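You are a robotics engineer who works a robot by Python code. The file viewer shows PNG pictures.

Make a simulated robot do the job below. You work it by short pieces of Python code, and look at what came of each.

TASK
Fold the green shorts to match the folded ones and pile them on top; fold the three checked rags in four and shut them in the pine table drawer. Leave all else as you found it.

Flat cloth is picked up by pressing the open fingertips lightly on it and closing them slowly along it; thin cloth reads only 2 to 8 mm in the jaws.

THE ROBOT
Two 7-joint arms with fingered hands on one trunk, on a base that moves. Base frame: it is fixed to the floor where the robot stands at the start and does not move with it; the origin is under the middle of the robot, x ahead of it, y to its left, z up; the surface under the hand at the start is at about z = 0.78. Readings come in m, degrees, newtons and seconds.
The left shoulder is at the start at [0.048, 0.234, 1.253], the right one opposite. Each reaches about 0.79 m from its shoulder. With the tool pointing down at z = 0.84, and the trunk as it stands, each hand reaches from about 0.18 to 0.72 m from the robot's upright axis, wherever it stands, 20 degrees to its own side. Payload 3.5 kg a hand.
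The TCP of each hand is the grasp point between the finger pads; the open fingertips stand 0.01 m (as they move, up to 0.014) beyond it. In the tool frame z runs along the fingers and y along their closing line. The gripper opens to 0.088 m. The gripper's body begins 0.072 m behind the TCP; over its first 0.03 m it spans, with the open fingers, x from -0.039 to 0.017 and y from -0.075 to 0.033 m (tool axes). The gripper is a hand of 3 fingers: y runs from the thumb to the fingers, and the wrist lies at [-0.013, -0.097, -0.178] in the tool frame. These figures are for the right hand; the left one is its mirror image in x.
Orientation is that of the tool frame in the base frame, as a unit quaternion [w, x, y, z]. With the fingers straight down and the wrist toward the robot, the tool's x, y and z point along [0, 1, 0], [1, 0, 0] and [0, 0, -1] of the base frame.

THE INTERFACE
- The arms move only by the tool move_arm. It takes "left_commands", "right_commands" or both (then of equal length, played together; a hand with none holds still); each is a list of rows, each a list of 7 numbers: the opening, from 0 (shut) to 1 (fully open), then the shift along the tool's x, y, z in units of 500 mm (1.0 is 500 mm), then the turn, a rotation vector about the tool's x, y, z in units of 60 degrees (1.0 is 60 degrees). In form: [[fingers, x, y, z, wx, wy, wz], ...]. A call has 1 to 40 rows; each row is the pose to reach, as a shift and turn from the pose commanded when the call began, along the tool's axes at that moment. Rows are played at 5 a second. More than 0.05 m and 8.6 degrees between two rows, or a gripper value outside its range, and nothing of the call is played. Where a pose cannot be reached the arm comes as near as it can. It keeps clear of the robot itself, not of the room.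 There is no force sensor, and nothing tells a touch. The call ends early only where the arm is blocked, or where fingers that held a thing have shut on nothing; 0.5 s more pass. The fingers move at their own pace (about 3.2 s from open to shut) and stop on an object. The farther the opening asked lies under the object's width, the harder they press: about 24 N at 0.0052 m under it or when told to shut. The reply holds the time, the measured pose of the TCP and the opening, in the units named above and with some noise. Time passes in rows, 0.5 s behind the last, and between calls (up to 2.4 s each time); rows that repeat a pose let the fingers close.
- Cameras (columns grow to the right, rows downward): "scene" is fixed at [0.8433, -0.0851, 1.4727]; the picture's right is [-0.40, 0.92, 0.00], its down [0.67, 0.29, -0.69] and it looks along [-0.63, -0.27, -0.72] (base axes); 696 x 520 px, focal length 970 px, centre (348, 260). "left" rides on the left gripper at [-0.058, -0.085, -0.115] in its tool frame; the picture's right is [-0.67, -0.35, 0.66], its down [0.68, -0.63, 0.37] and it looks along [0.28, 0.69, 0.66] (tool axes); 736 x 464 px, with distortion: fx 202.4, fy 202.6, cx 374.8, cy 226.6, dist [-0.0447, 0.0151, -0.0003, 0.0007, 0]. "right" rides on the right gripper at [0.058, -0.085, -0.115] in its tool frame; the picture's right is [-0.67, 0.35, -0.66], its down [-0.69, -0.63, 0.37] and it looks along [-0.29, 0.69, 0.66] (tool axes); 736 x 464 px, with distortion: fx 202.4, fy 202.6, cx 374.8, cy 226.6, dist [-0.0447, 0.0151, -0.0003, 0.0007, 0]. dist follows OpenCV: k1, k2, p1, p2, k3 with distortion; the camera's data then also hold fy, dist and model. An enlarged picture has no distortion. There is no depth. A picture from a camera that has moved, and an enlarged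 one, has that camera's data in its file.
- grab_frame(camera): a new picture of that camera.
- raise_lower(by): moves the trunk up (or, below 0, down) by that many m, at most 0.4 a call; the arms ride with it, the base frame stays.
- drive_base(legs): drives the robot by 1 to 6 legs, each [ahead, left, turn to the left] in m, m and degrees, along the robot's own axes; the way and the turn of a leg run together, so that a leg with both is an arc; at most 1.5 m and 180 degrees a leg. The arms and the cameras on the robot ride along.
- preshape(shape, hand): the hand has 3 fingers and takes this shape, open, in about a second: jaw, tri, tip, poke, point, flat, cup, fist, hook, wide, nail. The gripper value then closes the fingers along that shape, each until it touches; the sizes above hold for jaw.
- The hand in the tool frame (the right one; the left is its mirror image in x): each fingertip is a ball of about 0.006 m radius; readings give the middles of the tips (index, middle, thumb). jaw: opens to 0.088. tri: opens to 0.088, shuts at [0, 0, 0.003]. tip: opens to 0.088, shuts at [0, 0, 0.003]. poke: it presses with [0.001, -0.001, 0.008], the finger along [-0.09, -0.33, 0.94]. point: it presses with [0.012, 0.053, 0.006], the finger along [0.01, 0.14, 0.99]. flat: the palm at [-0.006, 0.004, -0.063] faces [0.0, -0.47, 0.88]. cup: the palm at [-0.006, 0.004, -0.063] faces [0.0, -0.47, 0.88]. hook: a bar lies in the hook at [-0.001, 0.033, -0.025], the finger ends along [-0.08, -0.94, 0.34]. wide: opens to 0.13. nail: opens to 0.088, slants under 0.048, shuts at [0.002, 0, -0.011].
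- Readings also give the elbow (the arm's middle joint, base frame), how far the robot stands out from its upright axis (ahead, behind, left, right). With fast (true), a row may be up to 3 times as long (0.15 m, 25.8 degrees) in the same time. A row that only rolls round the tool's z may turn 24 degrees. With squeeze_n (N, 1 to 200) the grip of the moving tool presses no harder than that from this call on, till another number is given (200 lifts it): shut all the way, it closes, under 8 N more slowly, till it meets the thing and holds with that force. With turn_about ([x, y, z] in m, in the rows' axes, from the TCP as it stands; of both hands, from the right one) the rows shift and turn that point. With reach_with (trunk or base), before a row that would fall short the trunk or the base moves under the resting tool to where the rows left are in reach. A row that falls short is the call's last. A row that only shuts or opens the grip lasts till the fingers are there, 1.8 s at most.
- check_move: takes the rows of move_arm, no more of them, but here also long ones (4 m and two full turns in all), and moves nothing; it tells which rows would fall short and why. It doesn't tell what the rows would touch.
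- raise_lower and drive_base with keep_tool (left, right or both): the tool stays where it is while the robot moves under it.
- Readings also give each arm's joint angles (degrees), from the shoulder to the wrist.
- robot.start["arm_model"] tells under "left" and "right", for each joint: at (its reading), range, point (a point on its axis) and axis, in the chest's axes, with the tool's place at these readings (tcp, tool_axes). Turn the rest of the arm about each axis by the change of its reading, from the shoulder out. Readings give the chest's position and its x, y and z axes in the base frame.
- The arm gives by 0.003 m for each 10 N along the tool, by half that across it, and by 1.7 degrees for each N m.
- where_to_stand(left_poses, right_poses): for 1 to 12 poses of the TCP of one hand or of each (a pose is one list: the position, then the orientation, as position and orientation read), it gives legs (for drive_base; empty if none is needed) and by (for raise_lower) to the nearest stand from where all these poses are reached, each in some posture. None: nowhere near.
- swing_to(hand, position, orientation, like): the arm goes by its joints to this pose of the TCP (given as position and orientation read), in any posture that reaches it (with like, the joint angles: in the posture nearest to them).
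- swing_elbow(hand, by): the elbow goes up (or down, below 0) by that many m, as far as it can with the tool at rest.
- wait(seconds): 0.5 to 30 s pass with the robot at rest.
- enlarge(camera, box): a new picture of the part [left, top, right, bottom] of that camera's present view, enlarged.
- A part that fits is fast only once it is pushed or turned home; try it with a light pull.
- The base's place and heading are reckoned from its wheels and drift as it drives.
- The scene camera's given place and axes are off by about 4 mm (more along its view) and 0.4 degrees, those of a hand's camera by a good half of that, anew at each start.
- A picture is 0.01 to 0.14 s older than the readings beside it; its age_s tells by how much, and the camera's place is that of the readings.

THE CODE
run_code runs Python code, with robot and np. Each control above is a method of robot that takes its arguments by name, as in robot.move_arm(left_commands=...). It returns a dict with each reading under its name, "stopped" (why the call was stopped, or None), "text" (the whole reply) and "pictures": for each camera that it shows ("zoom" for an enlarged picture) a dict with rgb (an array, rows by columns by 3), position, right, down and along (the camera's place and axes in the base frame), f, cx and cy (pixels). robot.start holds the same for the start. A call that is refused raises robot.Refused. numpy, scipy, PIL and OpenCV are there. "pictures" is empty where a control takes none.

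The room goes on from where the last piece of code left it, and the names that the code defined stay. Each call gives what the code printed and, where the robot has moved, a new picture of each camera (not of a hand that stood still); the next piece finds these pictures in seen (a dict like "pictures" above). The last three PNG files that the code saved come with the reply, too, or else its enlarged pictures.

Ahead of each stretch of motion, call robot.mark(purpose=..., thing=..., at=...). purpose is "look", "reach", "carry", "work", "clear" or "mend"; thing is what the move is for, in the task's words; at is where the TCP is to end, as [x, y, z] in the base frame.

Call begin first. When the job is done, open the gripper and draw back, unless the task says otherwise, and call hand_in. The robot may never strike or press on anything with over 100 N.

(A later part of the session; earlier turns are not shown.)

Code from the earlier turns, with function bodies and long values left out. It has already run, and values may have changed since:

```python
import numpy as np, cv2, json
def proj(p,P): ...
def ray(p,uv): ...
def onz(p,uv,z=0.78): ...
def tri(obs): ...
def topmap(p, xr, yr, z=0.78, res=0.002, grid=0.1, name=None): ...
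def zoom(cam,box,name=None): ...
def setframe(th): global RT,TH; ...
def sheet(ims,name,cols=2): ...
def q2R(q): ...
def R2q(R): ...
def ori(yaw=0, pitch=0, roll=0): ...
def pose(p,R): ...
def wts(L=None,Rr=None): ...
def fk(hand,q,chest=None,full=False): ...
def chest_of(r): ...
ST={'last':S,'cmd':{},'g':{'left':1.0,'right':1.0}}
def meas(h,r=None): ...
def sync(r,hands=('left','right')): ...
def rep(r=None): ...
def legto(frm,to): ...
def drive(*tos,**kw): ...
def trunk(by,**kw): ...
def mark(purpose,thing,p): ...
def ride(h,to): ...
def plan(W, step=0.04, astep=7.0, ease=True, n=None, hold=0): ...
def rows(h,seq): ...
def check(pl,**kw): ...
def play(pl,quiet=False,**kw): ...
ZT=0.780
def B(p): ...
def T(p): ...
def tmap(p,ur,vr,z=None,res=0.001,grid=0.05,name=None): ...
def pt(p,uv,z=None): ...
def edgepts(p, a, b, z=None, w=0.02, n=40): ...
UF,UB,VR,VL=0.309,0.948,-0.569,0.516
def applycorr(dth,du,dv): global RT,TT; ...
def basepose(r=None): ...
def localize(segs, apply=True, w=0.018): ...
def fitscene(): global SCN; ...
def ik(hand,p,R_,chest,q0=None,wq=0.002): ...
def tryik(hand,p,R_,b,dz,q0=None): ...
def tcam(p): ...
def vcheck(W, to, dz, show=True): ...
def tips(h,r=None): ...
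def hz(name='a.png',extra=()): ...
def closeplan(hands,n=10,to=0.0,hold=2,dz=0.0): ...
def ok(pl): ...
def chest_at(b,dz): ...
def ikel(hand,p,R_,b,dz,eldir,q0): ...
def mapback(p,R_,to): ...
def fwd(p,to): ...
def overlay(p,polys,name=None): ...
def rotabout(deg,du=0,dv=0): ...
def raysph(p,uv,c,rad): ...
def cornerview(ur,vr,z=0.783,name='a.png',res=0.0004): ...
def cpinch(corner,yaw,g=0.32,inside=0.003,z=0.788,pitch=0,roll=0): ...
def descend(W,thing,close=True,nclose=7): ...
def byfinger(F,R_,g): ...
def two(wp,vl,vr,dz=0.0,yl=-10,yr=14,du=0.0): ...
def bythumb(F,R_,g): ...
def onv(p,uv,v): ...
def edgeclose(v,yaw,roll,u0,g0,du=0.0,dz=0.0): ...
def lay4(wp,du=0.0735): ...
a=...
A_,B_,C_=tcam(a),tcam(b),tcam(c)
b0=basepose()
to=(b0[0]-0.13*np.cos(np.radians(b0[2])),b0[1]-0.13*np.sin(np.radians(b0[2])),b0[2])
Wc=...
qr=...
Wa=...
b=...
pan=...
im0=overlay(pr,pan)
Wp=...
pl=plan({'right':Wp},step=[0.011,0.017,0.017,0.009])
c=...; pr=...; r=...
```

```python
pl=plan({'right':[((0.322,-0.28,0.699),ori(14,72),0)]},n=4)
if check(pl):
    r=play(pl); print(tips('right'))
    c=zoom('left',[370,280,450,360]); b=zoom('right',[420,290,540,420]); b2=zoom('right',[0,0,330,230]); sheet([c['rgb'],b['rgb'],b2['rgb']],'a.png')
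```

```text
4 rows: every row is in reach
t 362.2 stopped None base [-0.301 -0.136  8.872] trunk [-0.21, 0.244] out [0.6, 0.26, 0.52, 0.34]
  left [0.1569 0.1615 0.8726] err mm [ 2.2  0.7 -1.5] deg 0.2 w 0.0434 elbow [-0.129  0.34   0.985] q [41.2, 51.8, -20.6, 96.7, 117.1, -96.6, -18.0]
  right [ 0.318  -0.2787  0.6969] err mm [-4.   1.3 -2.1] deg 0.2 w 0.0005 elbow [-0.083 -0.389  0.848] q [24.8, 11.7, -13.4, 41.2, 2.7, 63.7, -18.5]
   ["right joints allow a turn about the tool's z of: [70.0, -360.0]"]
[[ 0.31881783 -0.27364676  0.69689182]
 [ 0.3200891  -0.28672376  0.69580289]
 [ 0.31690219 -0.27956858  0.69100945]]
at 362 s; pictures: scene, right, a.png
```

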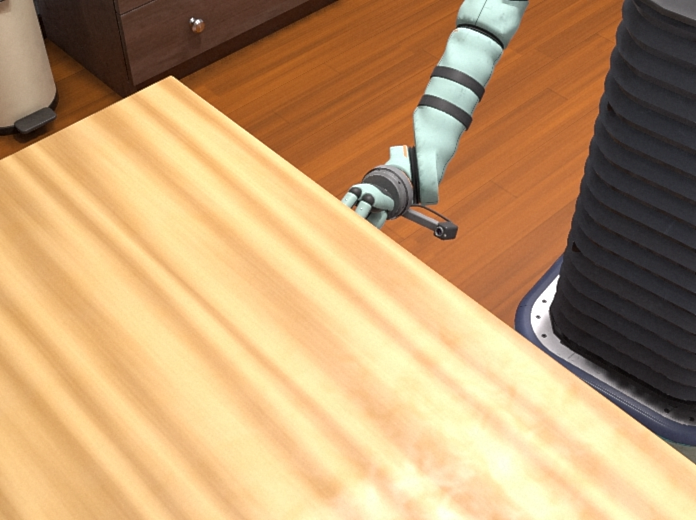

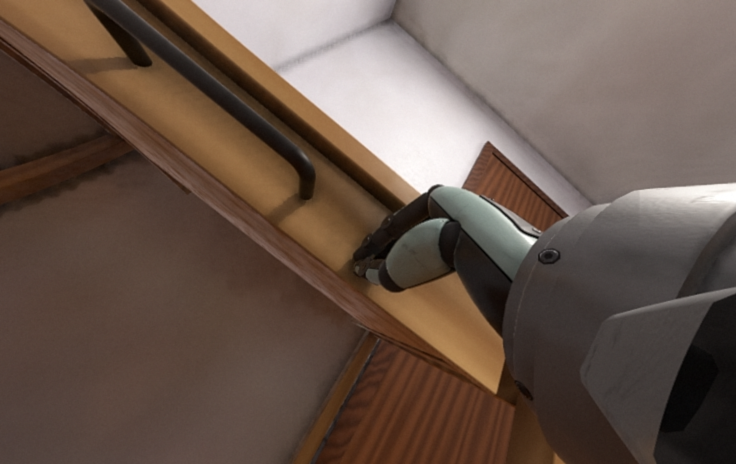

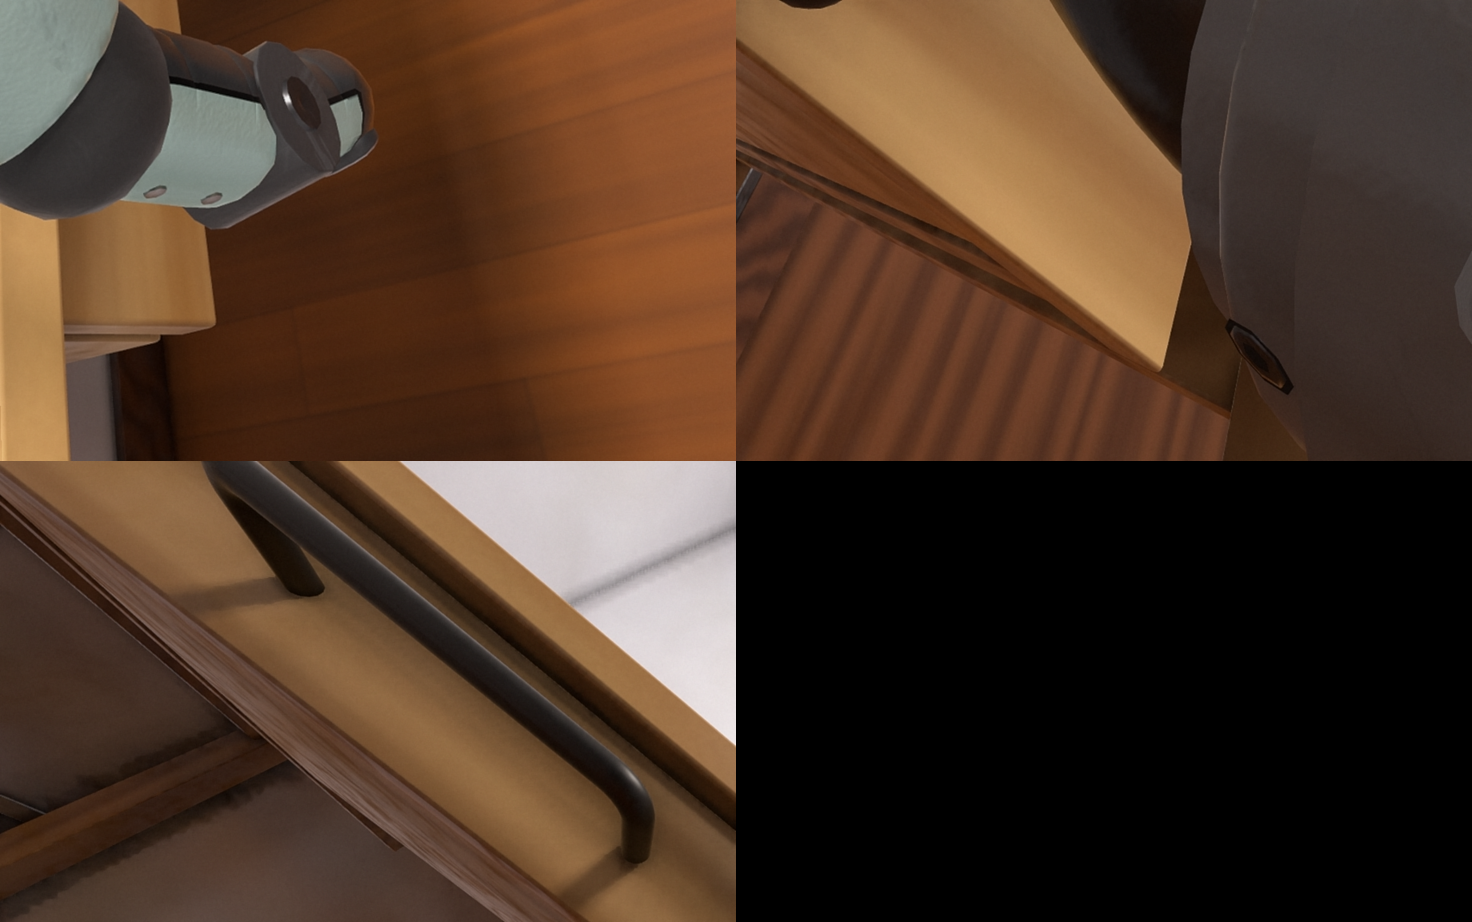

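```python
zl=zoom('left',[360,110,460,230]); zr=zoom('right',[60,0,420,280])
def lines(uf):
    return [([(uf,-0.437,0.755),(uf,0.183,0.755),(uf,0.183,0.676),(uf,-0.437,0.676),(uf,-0.437,0.755)],(0,255,0)),([(uf-0.040,-0.2,0.714),(uf-0.040,-0.05,0.714)],(255,0,0)),([(UF,VR,ZT),(UF,VL,ZT)],(0,255,255)),([(UF,VR,0.757),(UF,VL,0.757)],(0,255,255))]
zl2=zoom('left',[350,290,430,350])
sheet([overlay(zl,lines(0.327)),overlay(zr,lines(0.327)),overlay(zl2,lines(0.327))],'a.png')
```

```text
at 362 s; pictures: a.png
```

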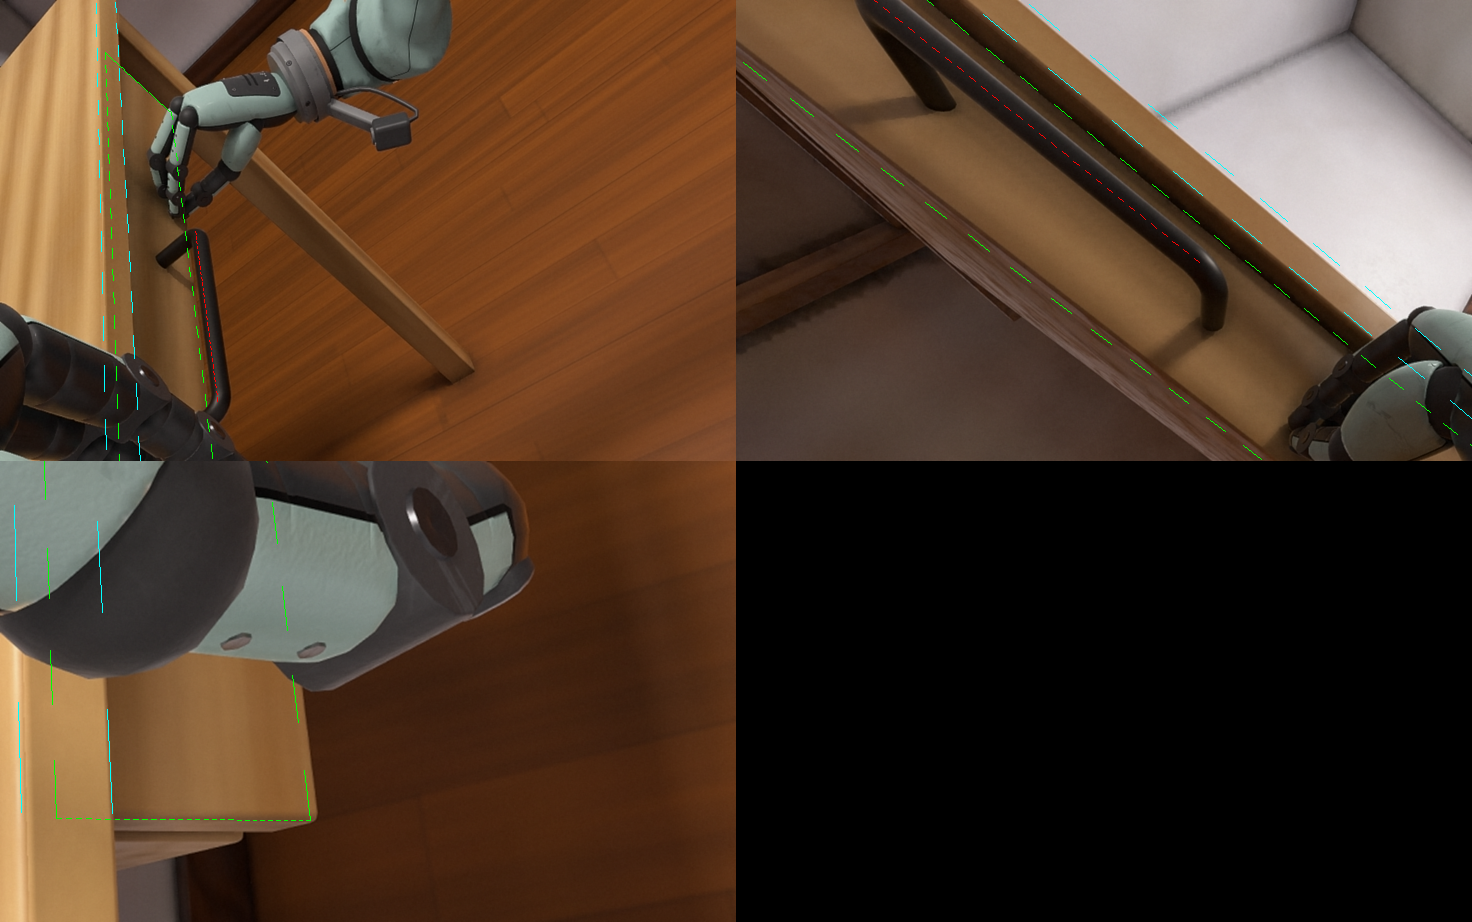

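```python
pl=plan({'right':[((0.27,-0.283,0.699),ori(15,71),0.1),((0.17,-0.30,0.74),ori(22,60),0.65),((0.135,-0.31,0.80),ori(28,45),1.0)],'left':[(None,None,0.55),(None,None,0.8),(None,None,1.0)]},step=0.025)
if check(pl):
    mark('clear','pine table drawer',(0.135,-0.31,0.80)); r=play(pl)
zl=zoom('left',[360,110,460,230]); zr=zoom('right',[150,60,460,330]); pl_=zoom('left',[150,280,330,464])
sheet([overlay(zl,lines(0.327)),overlay(zr,lines(0.327)),pl_['rgb']],'a.png')
```

```text
12 rows: every row is in reach
t 365.1 stopped None base [-0.3   -0.136  8.872] trunk [-0.21, 0.244] out [0.54, 0.26, 0.52, 0.47]
  left [0.1592 0.1605 0.8717] err mm [ 4.5 -0.3 -2.4] deg 0.3 w 0.0869 elbow [-0.129  0.34   0.985] q [41.1, 51.9, -20.6, 96.9, 117.1, -96.6, -17.9]
  right [ 0.1392 -0.3099  0.798 ] err mm [ 4.2  0.1 -2. ] deg 0.3 w 0.0862 elbow [-0.284 -0.538  0.892] q [-17.5, 33.2, -9.8, 123.1, 25.3, -7.5, 4.4]
   ["left joints allow a turn about the tool's z of: [220.0, -120.0]", "right joints allow a turn about the tool's z of: [30.0, -140.0]"]
at 365 s; pictures: scene, right, left, a.png
```

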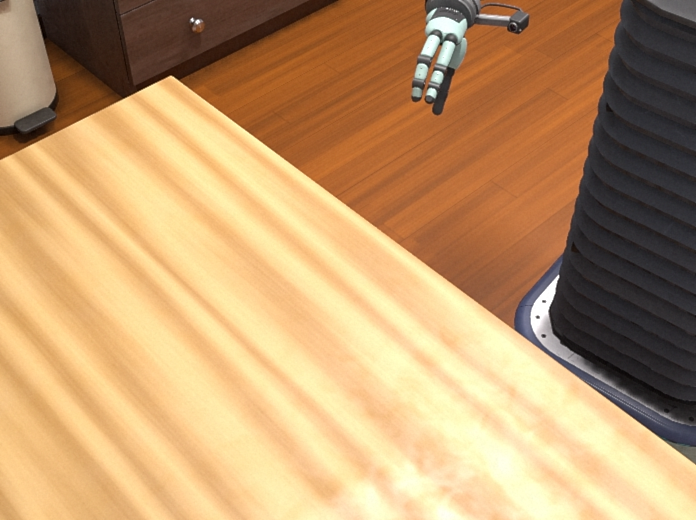

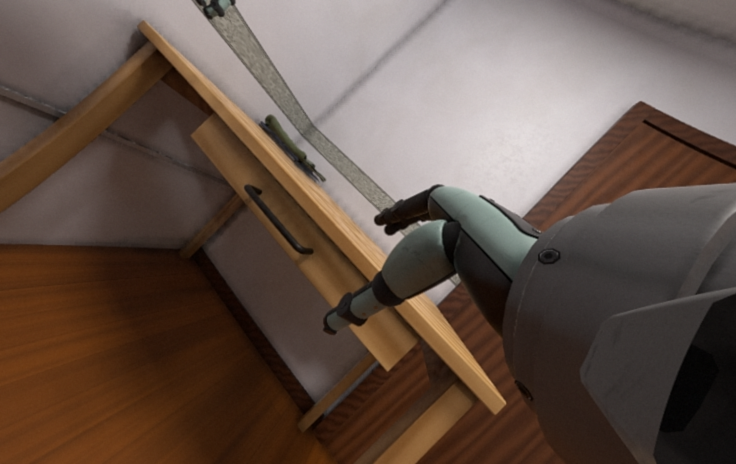

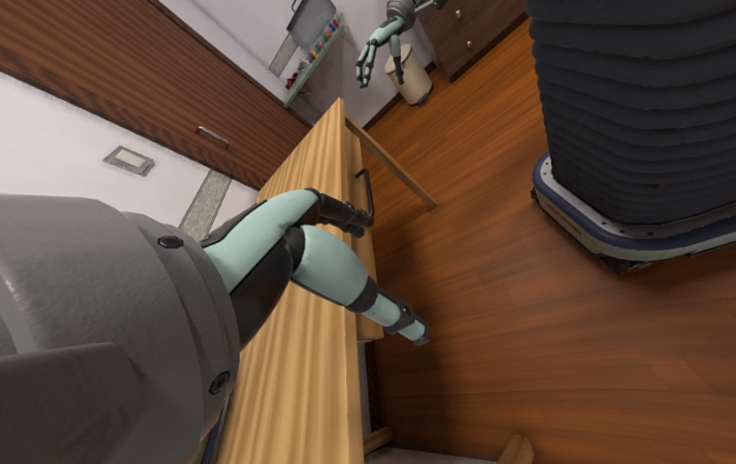

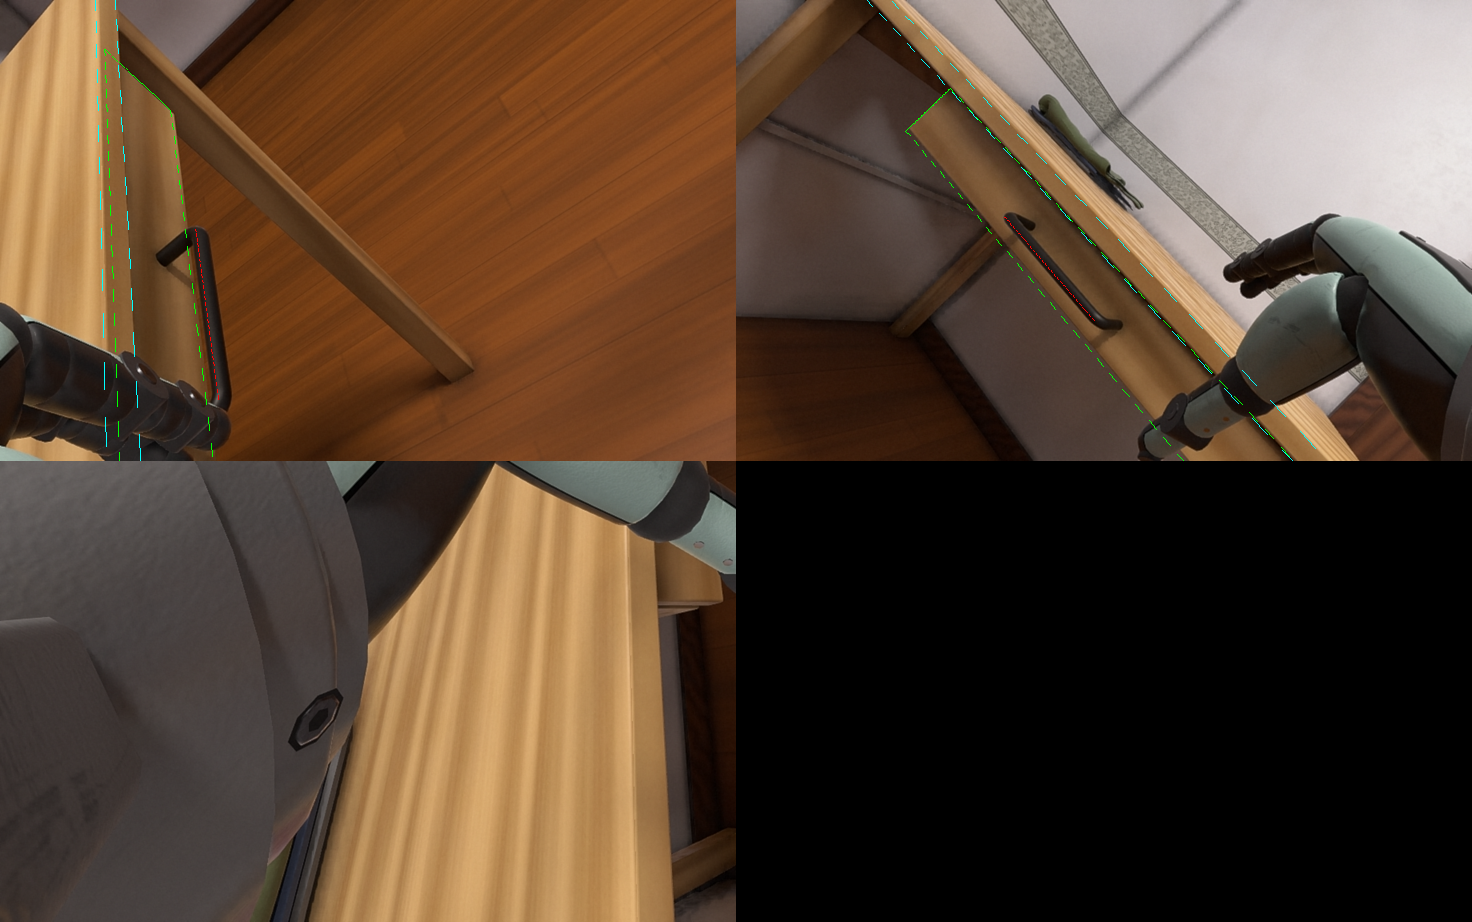

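Request:
hand_in()

```text
Handed in.
```

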